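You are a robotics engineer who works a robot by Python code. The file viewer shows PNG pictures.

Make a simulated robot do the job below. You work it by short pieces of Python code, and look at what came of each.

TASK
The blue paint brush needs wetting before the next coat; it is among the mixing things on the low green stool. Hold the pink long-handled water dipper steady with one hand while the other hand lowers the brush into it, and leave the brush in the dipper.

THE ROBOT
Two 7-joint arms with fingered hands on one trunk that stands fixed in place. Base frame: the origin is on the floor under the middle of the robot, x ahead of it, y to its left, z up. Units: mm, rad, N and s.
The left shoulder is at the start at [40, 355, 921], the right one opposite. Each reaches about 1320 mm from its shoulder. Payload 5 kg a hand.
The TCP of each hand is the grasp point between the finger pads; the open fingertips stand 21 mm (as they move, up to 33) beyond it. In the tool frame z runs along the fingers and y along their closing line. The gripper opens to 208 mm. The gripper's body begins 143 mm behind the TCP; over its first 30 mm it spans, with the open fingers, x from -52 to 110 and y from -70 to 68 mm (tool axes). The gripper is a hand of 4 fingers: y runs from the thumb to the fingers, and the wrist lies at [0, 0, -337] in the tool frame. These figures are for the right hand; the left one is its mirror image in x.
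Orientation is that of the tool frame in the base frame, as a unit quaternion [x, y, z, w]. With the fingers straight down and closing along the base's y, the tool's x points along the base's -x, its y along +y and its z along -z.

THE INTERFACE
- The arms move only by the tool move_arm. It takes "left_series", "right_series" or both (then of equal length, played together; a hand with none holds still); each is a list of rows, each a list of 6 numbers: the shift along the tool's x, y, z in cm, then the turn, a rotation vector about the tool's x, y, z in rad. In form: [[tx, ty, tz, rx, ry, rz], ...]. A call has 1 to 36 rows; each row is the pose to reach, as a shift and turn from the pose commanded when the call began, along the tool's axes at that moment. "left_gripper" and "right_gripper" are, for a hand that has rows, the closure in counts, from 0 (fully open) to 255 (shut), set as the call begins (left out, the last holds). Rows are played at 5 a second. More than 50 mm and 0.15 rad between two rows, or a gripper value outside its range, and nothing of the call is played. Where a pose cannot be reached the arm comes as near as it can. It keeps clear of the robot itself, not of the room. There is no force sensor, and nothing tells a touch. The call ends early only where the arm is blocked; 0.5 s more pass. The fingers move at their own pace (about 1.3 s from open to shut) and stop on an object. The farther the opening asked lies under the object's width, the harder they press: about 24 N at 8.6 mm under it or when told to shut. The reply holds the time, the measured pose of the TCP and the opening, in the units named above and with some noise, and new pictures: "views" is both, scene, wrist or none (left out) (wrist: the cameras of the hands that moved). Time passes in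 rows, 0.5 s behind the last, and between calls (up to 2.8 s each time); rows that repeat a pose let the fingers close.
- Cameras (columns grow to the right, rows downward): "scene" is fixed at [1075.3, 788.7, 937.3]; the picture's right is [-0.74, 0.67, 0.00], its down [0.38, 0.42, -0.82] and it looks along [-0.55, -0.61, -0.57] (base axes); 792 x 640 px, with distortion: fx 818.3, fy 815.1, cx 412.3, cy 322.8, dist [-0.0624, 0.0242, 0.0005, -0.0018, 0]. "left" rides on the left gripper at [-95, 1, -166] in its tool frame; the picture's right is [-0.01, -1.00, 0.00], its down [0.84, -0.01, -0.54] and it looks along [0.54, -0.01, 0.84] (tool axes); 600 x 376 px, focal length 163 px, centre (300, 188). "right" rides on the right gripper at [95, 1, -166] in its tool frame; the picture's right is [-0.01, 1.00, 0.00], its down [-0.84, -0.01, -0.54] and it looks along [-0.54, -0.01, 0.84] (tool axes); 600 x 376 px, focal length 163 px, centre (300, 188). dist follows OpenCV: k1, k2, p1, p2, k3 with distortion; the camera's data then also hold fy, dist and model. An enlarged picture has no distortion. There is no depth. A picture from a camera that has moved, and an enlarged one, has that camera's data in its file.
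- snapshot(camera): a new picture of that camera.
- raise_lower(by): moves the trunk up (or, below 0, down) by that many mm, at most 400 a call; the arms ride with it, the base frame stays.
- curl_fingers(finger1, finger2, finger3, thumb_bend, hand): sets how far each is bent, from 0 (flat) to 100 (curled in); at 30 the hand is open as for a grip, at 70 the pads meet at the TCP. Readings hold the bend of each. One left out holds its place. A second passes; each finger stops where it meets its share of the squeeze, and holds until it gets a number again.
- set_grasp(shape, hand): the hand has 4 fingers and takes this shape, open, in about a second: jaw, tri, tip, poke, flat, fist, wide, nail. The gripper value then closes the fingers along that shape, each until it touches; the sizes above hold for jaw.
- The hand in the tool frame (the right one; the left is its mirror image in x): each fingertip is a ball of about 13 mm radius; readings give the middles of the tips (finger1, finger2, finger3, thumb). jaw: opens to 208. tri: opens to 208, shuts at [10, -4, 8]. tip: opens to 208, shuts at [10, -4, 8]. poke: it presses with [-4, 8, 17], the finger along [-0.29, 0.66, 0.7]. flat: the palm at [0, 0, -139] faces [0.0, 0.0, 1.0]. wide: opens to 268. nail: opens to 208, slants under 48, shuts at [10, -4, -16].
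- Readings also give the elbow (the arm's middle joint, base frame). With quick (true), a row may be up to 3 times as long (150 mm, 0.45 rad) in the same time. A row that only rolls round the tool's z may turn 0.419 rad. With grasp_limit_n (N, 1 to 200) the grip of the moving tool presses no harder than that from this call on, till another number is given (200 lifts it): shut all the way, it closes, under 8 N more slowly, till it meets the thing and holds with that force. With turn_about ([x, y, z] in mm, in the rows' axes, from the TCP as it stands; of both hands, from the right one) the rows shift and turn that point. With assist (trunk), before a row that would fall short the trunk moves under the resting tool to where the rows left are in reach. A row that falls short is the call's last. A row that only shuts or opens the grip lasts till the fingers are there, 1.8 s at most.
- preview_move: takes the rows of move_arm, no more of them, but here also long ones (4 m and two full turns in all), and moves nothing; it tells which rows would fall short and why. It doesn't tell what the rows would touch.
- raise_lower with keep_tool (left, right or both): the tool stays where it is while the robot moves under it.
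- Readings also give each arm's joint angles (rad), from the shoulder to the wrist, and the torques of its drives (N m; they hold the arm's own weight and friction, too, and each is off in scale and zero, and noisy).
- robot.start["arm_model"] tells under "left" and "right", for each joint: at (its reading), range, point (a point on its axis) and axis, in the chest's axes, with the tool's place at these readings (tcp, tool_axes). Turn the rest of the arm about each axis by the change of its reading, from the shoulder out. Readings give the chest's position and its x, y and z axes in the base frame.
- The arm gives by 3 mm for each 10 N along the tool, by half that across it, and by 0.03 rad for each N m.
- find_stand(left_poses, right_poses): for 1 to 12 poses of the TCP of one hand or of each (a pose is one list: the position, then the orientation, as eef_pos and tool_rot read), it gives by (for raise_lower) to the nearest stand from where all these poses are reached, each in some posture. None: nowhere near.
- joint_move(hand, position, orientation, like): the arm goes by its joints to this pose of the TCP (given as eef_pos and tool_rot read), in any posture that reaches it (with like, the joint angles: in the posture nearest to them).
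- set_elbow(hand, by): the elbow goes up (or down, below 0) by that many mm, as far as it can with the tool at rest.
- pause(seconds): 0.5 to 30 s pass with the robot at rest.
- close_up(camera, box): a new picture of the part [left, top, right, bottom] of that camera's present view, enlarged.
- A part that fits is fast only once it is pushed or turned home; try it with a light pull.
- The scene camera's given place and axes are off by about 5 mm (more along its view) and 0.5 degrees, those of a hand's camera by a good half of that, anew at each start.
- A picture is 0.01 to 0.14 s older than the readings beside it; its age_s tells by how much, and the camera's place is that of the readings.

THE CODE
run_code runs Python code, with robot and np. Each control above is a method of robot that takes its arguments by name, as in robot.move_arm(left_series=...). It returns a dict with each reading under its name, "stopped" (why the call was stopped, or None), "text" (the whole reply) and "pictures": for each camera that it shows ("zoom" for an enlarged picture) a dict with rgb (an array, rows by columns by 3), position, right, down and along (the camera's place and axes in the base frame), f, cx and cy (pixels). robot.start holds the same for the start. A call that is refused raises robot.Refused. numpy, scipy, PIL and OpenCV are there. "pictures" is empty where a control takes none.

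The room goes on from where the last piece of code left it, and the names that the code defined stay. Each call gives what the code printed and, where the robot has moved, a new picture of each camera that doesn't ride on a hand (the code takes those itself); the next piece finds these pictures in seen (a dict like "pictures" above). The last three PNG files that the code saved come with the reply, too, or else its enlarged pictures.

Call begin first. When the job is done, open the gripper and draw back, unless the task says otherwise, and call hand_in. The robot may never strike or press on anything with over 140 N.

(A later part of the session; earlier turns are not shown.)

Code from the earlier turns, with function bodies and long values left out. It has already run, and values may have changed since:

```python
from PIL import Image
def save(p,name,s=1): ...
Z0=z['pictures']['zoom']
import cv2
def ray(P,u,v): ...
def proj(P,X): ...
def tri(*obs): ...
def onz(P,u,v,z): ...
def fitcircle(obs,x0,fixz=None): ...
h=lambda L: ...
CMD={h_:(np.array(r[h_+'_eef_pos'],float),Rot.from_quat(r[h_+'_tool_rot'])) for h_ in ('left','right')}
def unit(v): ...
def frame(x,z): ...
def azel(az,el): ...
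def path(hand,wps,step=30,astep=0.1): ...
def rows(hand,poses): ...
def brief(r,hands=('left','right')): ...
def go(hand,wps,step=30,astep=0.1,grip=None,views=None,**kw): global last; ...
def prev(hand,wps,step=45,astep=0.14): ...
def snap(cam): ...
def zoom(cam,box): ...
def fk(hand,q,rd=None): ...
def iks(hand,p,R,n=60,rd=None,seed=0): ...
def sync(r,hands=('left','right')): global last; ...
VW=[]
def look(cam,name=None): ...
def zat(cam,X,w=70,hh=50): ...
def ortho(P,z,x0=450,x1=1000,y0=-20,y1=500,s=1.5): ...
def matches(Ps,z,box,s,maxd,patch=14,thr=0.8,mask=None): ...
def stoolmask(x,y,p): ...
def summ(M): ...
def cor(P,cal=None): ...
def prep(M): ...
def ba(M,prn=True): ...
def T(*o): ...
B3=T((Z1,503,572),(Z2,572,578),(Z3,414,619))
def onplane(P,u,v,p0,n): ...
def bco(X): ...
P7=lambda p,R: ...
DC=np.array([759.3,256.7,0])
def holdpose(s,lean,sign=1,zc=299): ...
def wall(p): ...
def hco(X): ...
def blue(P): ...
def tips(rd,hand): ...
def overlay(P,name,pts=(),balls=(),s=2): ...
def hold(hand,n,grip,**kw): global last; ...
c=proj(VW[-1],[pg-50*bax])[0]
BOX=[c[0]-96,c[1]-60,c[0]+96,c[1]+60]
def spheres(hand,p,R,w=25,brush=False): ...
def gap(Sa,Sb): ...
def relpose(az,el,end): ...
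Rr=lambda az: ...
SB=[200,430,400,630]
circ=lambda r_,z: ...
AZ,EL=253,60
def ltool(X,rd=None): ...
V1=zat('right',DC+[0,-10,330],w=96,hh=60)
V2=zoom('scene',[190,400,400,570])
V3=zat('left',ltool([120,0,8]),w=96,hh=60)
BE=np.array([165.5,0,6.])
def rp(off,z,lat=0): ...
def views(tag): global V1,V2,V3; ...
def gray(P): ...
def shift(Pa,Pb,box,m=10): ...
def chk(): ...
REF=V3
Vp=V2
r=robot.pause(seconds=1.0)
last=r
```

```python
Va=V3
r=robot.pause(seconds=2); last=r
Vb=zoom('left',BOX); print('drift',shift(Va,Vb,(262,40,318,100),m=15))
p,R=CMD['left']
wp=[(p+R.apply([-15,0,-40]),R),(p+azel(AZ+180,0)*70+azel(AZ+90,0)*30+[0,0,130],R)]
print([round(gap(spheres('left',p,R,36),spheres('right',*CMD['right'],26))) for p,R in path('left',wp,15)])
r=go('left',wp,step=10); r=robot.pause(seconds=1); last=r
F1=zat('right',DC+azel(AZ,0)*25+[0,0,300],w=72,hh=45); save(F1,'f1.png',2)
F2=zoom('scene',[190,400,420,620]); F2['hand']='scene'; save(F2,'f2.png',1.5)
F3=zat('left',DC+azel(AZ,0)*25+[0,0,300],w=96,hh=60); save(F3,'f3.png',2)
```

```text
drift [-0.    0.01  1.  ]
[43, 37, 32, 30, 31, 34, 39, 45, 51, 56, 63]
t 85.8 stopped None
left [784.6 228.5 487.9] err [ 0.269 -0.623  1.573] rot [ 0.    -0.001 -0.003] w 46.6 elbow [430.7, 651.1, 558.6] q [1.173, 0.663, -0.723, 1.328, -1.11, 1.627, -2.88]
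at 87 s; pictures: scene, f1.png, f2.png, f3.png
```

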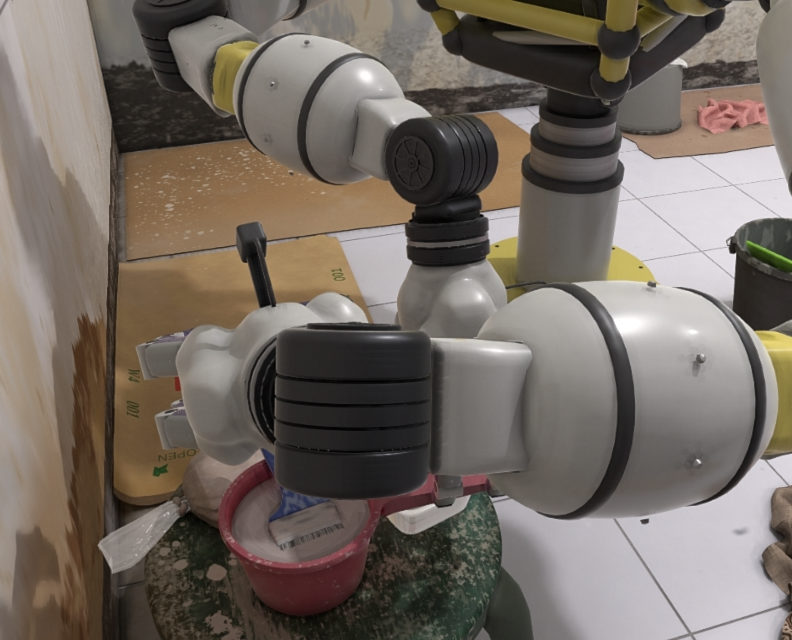

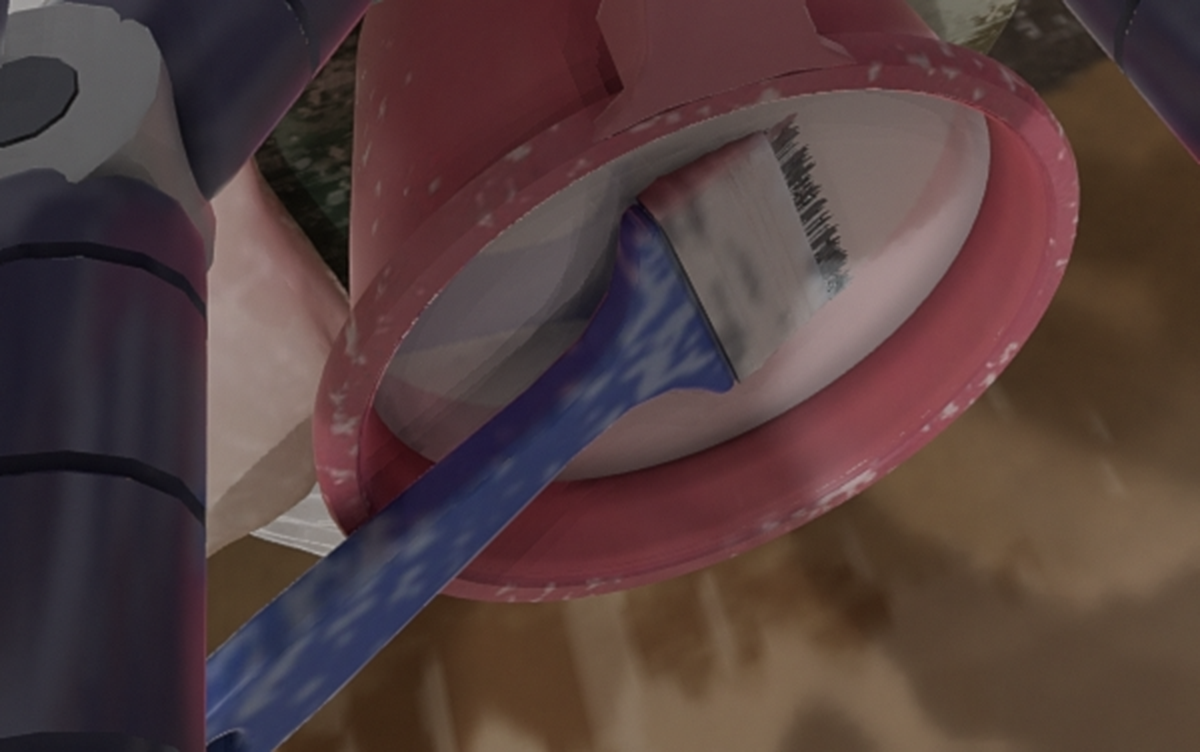

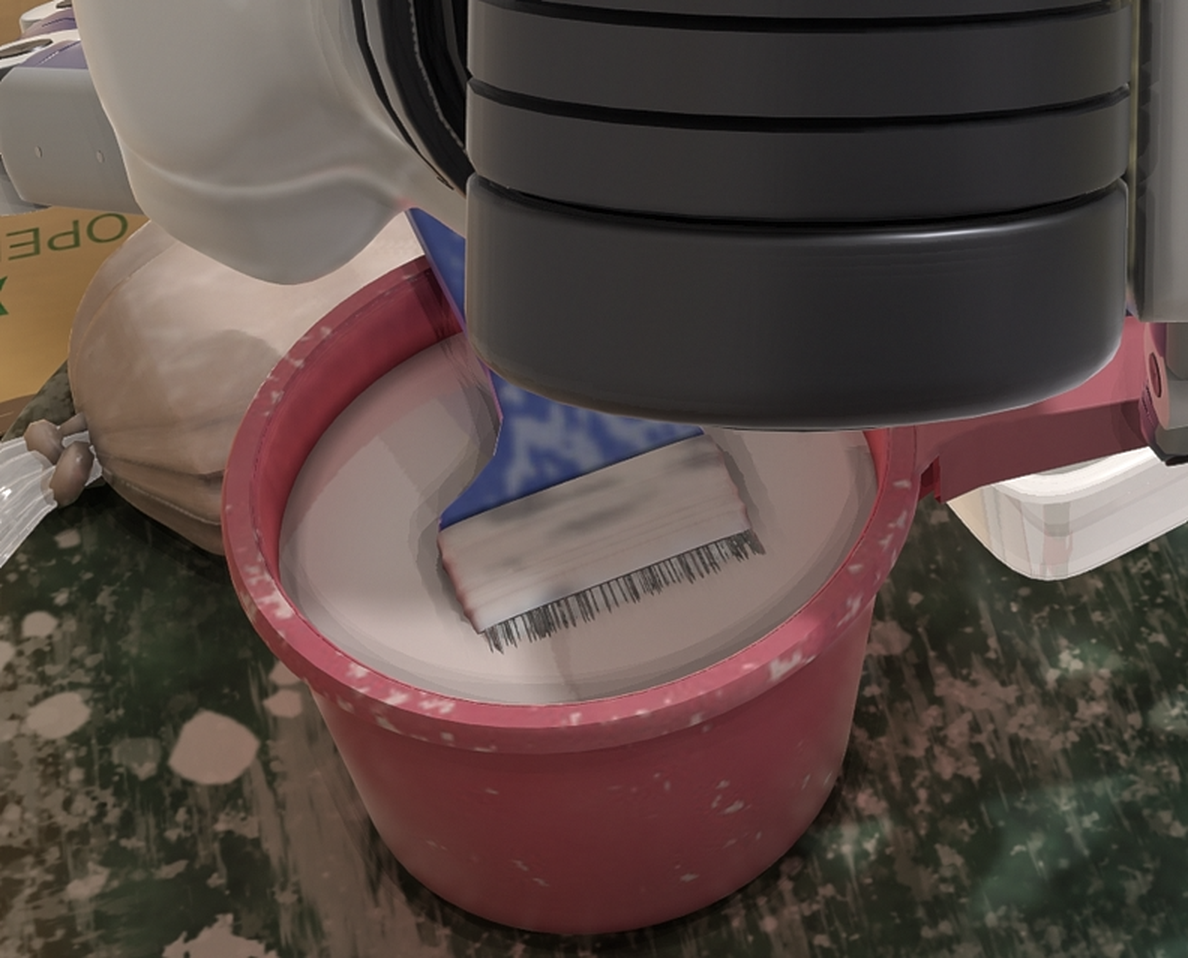

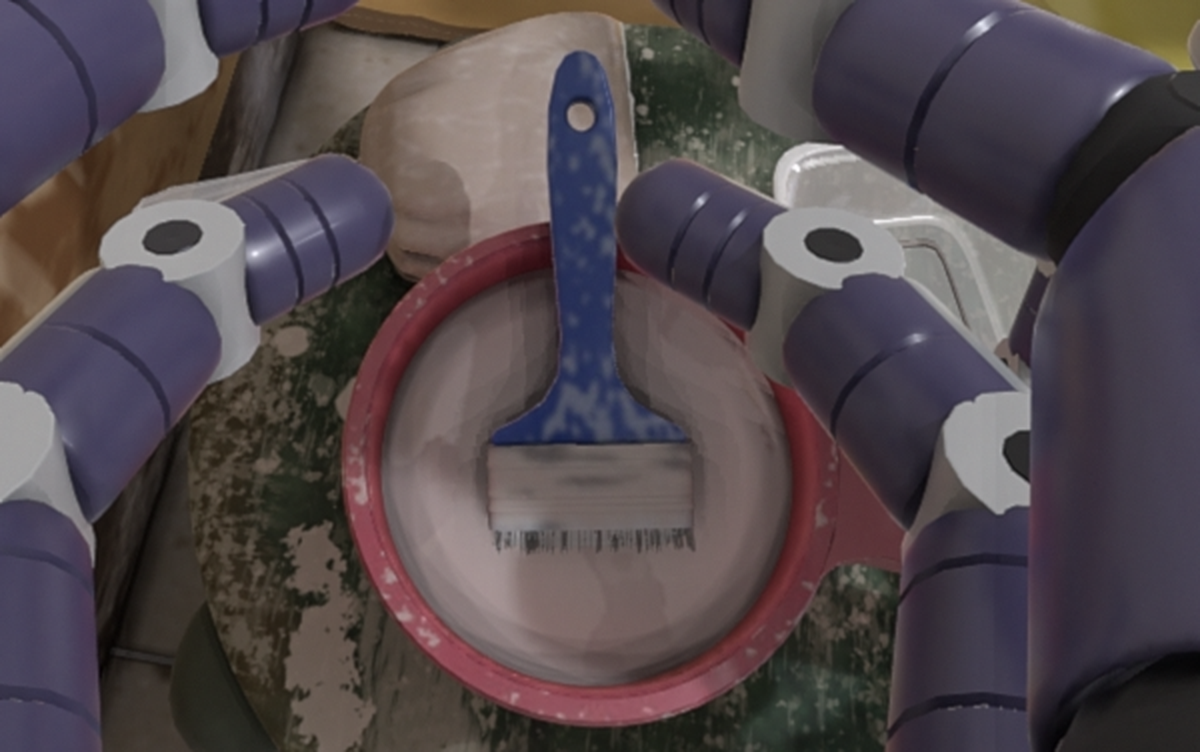

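```python
def T2(*o): return tri(*[(cor(P),u/s,v/s) for P,u,v,s in o])
def dco(X): return np.array([(X-DC)@azel(AZ,0),(X-DC)@azel(AZ+90,0),X[2]])
pts={'shoulder-x':T2((F1,637,200,2),(F3,691,443,2),(F2,705,430,1.5)),'shoulder+x':T2((F1,738,381,2),(F3,490,446,2),(F2,440,529,1.5)),
'ferr-x':T2((F1,765,131,2),(F3,692,528,2),(F2,750,529,1.5)),'ferr+x':T2((F1,826,297,2),(F3,492,530,2),(F2,480,632,1.5)),
'hole':T2((F3,581,115,2),(V3,577,141,2),(V1,297,659,2))}
for k,v in pts.items(): print(k,dco(v[0]),v[1])
sh_=(pts['shoulder-x'][0]+pts['shoulder+x'][0])/2; ax_=unit(pts['hole'][0]-sh_); print('slope',np.degrees(np.arcsin(ax_[2])),'len',np.linalg.norm(pts['hole'][0]-sh_))
print('bristle end',dco(sh_-62*ax_-[0,0,6]),'centre',dco(sh_+41*ax_-[0,0,6]))
c=proj(VW[-1],[DC+azel(AZ,0)*25+[0,0,300]])[0]; B3=[c[0]-96,c[1]-60,c[0]+96,c[1]+60]
Ga=zoom('left',B3)
r=robot.pause(seconds=20); last=r
Gb=zoom('left',B3); print('drift',shift(Ga,Gb,(272,25,310,80)),shift(Ga,Gb,(245,190,345,270)))
save(Gb,'g.png',2)
```

```text
Traceback (most recent call last):
  File "code38", line 6, in <module>
    'hole':T2((F3,581,115,2),(V3,577,141,2),(V1,297,659,2))}
           ~~^^^^^^^^^^^^^^^^^^^^^^^^^^^^^^^^^^^^^^^^^^^^^^
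  File "code38", line 2, in T2
    def T2(*o): return tri(*[(cor(P),u/s,v/s) for P,u,v,s in o])
                              ~~~^^^
  File "code15", line 6, in cor
    k=IDX[P['hand']]*6; C=np.stack([P['right'],P['down'],P['along']],1)
          ~^^^^^^^^
KeyError: 'hand'
at 87 s; pictures: none, as the robot has not moved
```

```python
V3['hand']='left'
pts={'shoulder-x':T2((F1,637,200,2),(F3,691,443,2),(F2,705,430,1.5)),'shoulder+x':T2((F1,738,381,2),(F3,490,446,2),(F2,440,529,1.5)),
'ferr-x':T2((F1,765,131,2),(F3,692,528,2),(F2,750,529,1.5)),'ferr+x':T2((F1,826,297,2),(F3,492,530,2),(F2,480,632,1.5)),
'hole':T2((F3,581,115,2),(V3,577,141,2),(V1,297,659,2))}
for k,v in pts.items(): print(k,dco(v[0]),v[1])
sh_=(pts['shoulder-x'][0]+pts['shoulder+x'][0])/2; ax_=unit(pts['hole'][0]-sh_); print('slope',np.degrees(np.arcsin(ax_[2])),'len',np.linalg.norm(pts['hole'][0]-sh_))
print('bristle end',dco(sh_-62*ax_-[0,0,6]),'centre',dco(sh_+41*ax_-[0,0,6]))
c=proj(VW[-1],[DC+azel(AZ,0)*25+[0,0,300]])[0]; B3=[c[0]-96,c[1]-60,c[0]+96,c[1]+60]
Ga=zoom('left',B3)
r=robot.pause(seconds=20); last=r
Gb=zoom('left',B3); print('drift',shift(Ga,Gb,(272,25,310,80)),shift(Ga,Gb,(245,190,345,270)))
save(Gb,'g.png',2)
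```

```text
shoulder-x [  4.389 -34.681 289.656] [1.9, 3.5, 3.6]
shoulder+x [  0.248  36.277 294.192] [1.2, 2.6, 2.4]
ferr-x [-25.382 -33.674 286.013] [1.0, 2.6, 2.4]
ferr+x [-26.629  35.488 285.67 ] [1.0, 2.3, 2.1]
hole [112.676   6.182 327.733] [0.6, 1.1, 0.5]
slope 17.957433799309147 len 116.14711241811392
bristle end [-56.591  -2.076 266.809] centre [ 41.275   2.699 298.565]
drift [-0.04 -0.    1.  ] [ 0.06 -0.01  0.99]
at 107 s; pictures: scene, g.png
```

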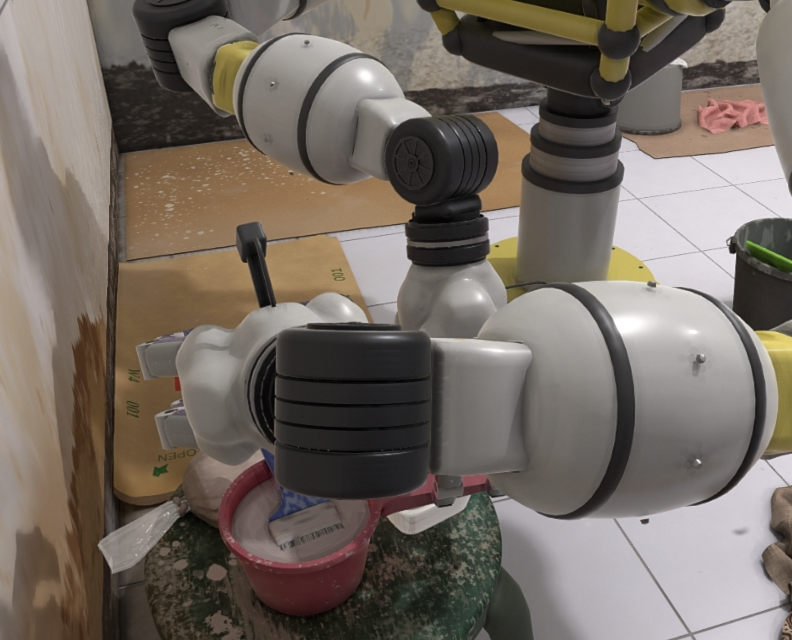

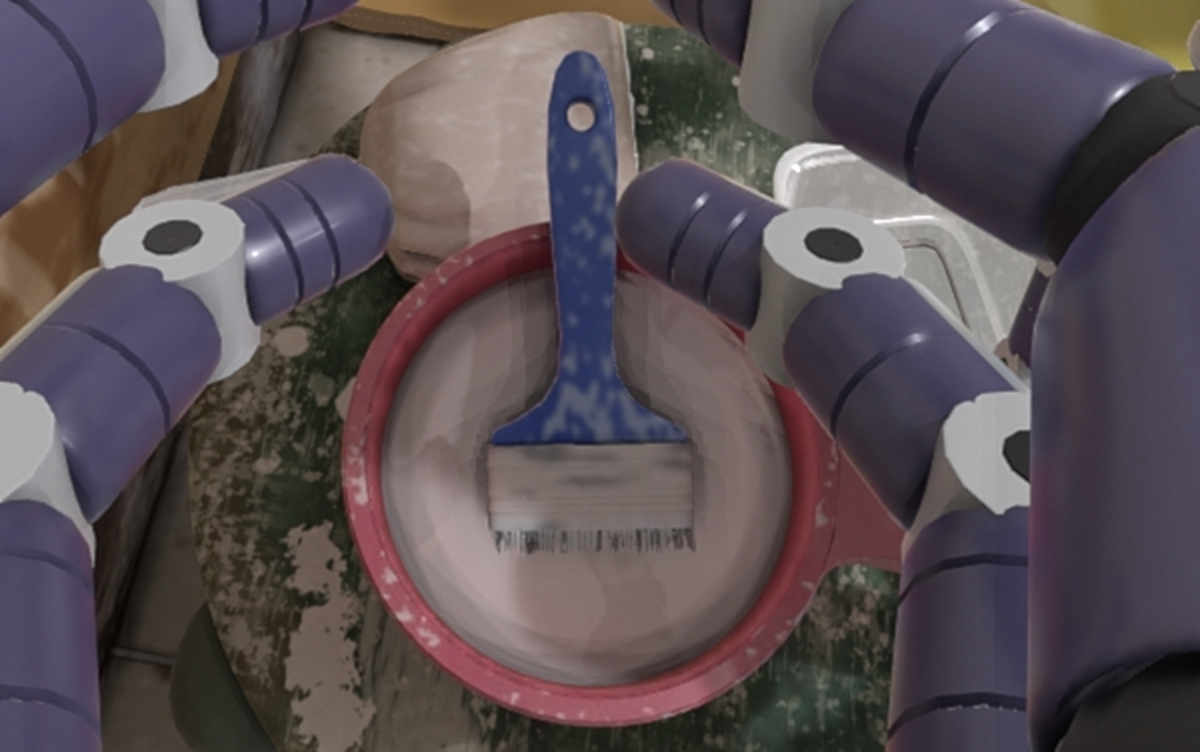

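```python
p,R=CMD['left']
wp=[(np.array([790,400,600.]),R),(np.array([700,600,560.]),frame(azel(110,0),[0,0,-1]))]
prev('left',wp)
print([round(gap(spheres('left',p,R,36),spheres('right',*CMD['right'],26))) for p,R in path('left',wp,30)])
r=go('left',wp,step=22,astep=0.08)
Sa=zoom('scene',SB)
r=hold('right',3,255,grasp_limit_n=4)
r=hold('right',5,192)
p,R=CMD['right']
r=go('right',[(p+R.apply([0,0,-70]),R)],step=8)
Sb=zoom('scene',SB); print('dipper shift',shift(Sa,Sb,(150,380,600,580)))
save(Sb,'sb.png')
```

```text
every row is in reach
left fingertips at the last pose, as now bent (base frame): [[745.0, 586.0, 552.0], [726.0, 640.0, 552.0], [658.0, 616.0, 552.0], [678.0, 560.0, 552.0]]
[66, 71, 81, 96, 114, 130, 150, 153, 157, 157, 158, 160, 163, 167, 172, 178, 183, 187, 191, 197]
t 112.5 stopped None
left [702.4 600.5 560. ] err [2.4 0.5 0. ] rot [-0.001 -0.002  0.004] w 46.7 elbow [306.9, 811.7, 742.9] q [1.564, 1.159, -1.028, 1.759, -1.6, 1.908, -2.225]
t 113.6 stopped None
right [603.4 340.6 307.1] err [-2.409 -0.231 -0.418] rot [ 0.002  0.002 -0.004] w 26.5 elbow [557.3, -226.7, 657.5] q [1.562, -0.178, -1.648, 1.475, -2.009, 1.236, -2.484]
[[29.1, 25.9, 7.8], [-29.8, 26.5, 8.3], [-29.4, -26.4, 8.8], [28.6, -25.0, 7.6]] [65.0, 65.0, 65.0, 65.0]
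t 115.6 stopped None
right [603.5 340.9 306.7] err [-2.309  0.069 -0.818] rot [-0.001 -0.     0.   ] w 52.5 elbow [558.1, -229.1, 656.3] q [1.56, -0.178, -1.648, 1.475, -2.011, 1.232, -2.484]
[[29.4, 38.9, 7.5], [-28.8, 38.8, 7.6], [-28.6, -39.0, 8.5], [29.0, -38.5, 7.6]] [60.0, 60.0, 60.0, 60.0]
t 117.9 stopped None
right [592.8 319.7 373.7] err [-1.08  -0.373  0.404] rot [-0.002  0.002 -0.002] w 52.5 elbow [571.4, -250.6, 695.1] q [1.634, -0.133, -1.593, 1.587, -1.955, 1.3, -2.442]
dipper shift [-0.13  0.07  0.95]
at 118 s; pictures: scene, sb.png
```

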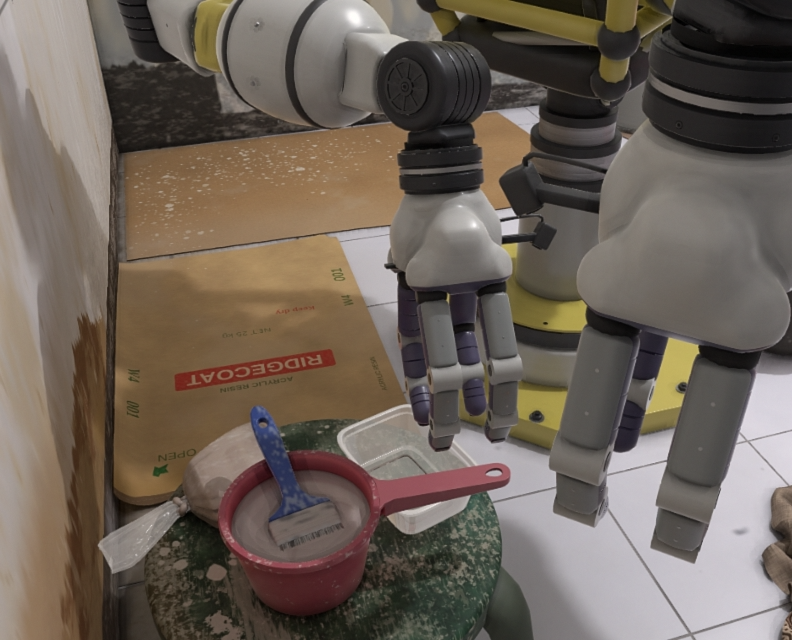

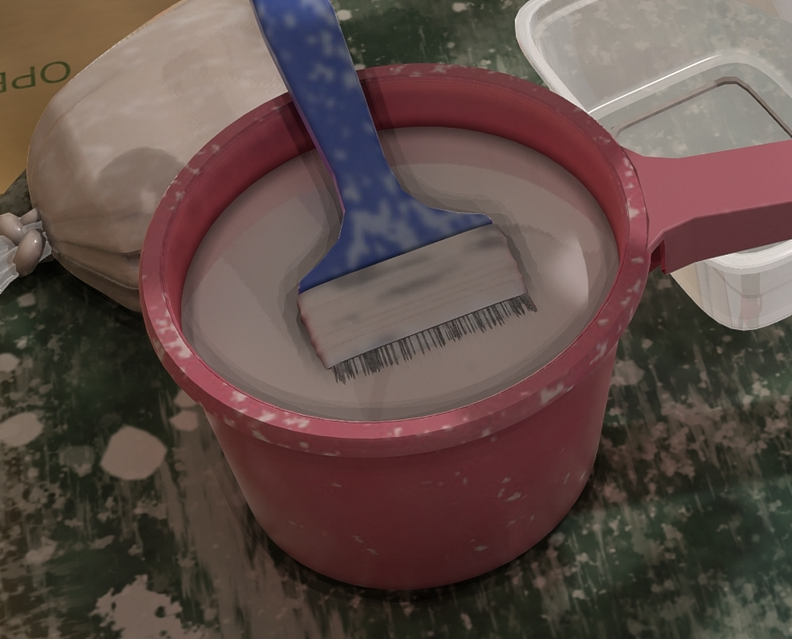

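```python
wp=[(np.array([600,160,520.]),Rr(150))]
prev('right',wp)
r=go('right',wp,step=22,astep=0.08); print('elbow-wall',wall(r['right_elbow']))
r=robot.move_arm(left_series=[[0]*6]*6,right_series=[[0]*6]*6,left_gripper=0,right_gripper=0,grasp_limit_n=200); last=r
r=robot.pause(seconds=3); last=r; brief(r)
ZE=zoom('scene',[180,340,540,640])
print('dipper',shift(Z0,ZE,(140,460,410,590)),'bag',shift(Z0,ZE,(10,230,100,390)),'tub',shift(Z0,ZE,(460,360,620,420)),'stool',shift(Z0,ZE,(480,450,700,620)))
Image.fromarray(np.hstack([Z0['rgb'],ZE['rgb']]).astype(np.uint8)).save('cmp.png')
E=zat('right',DC+[-40,-20,280],w=112,hh=70); save(E,'e.png',2)
```

```text
every row is in reach
right fingertips at the last pose, as now bent (base frame): [[595.0, 209.0, 512.0], [645.0, 180.0, 512.0], [606.0, 113.0, 511.0], [556.0, 141.0, 512.0]]
t 120.3 stopped None
right [600.5 160.6 520.3] err [0.5 0.6 0.3] rot [-0.006  0.01  -0.004] w 52.4 elbow [583.4, -309.0, 797.2] q [1.819, -0.017, -1.44, 1.593, -1.541, 1.691, -2.578]
elbow-wall 160.04808531746824
t 125.8 stopped None
left [702.3 600.7 559.9] err [ 2.3  0.7 -0.1] rot [-0.001 -0.002  0.004] w 207.7 elbow [310.7, 809.3, 740.7] q [1.562, 1.159, -1.03, 1.758, -1.6, 1.906, -2.227]
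right [600.6 160.3 520.2] err [0.6 0.3 0.2] rot [-0.001  0.004 -0.002] w 206.4 elbow [583.7, -309.6, 794.1] q [1.82, -0.021, -1.442, 1.588, -1.539, 1.696, -2.576]
dipper [-0.03  0.02  0.98] bag [-0.01 -0.09  0.94] tub [-0.25 -0.29  0.98] stool [-0.    0.03  0.89]
at 126 s; pictures: scene, cmp.png, e.png
```

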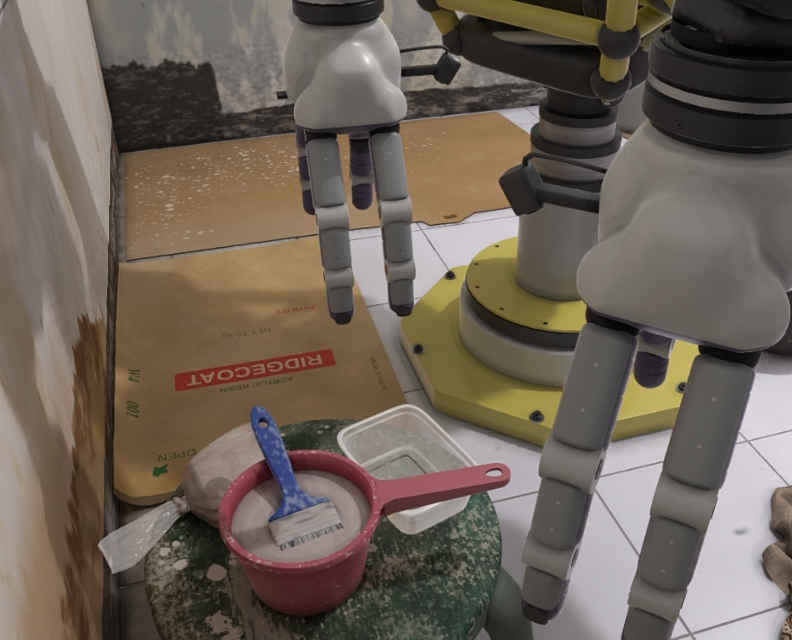

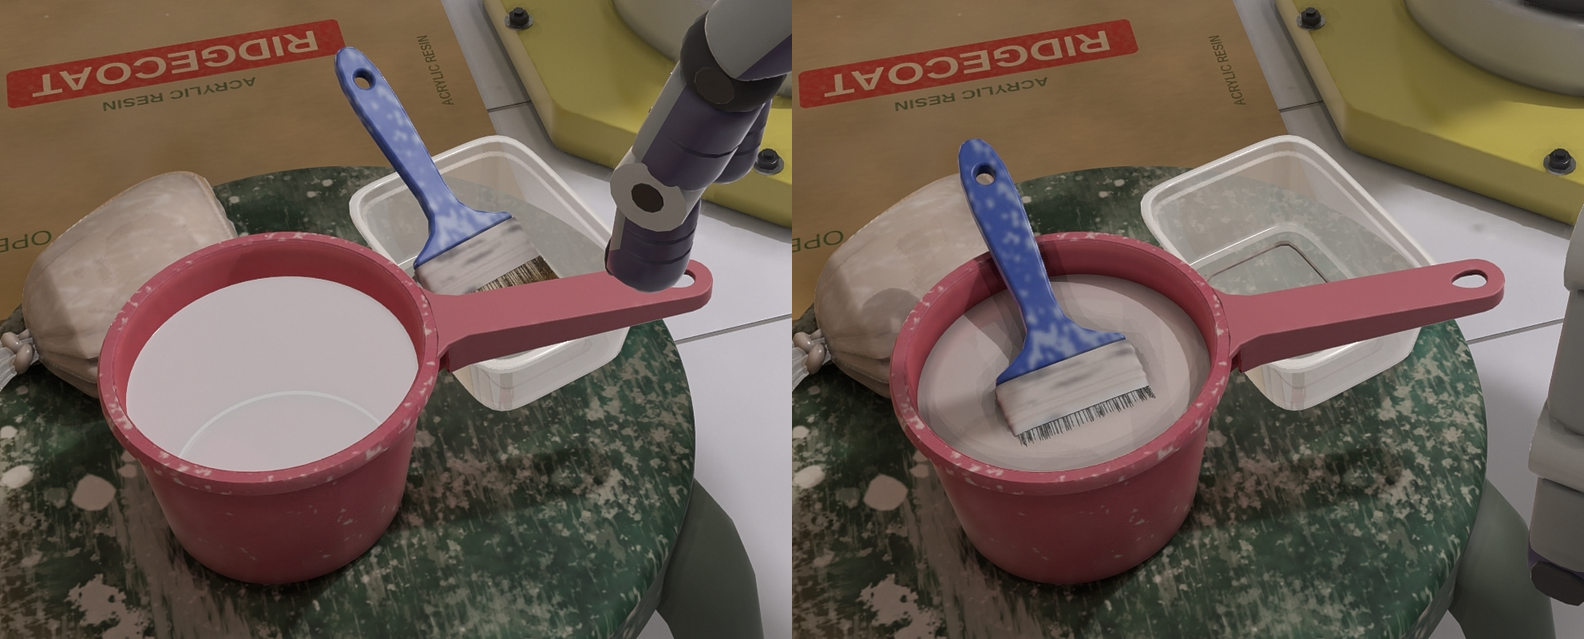

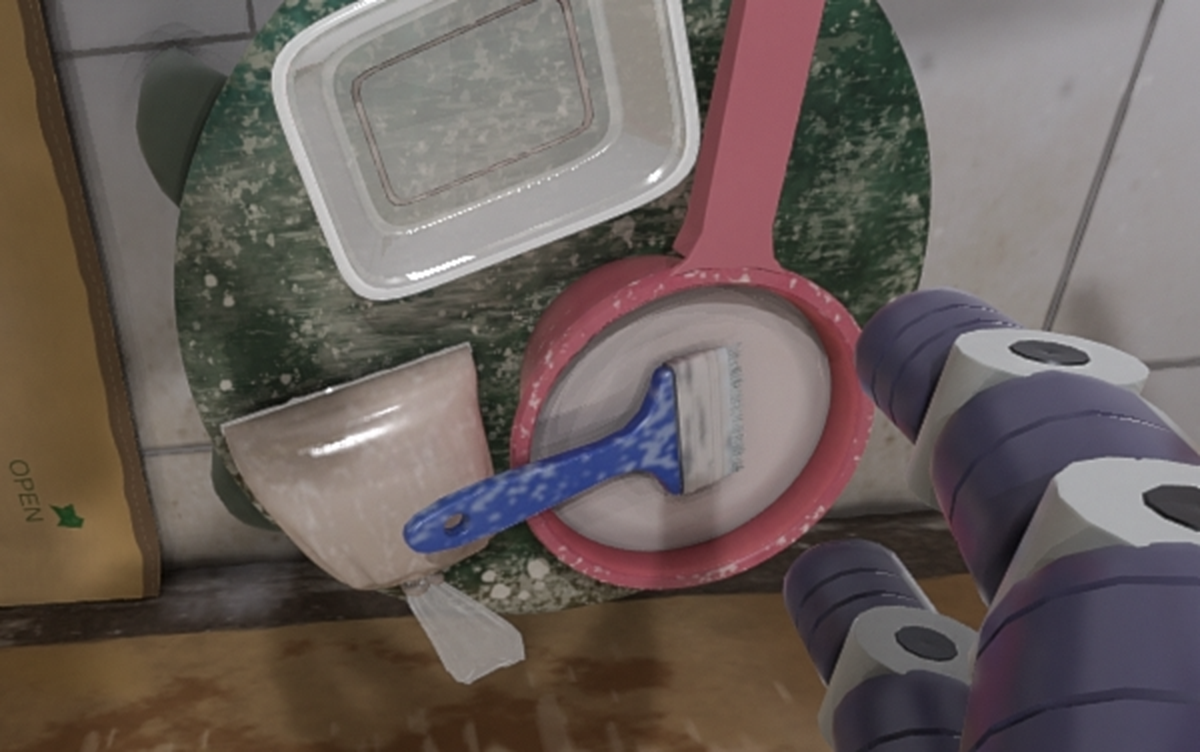

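Request:
hand_in()

```text
Handed in.
```

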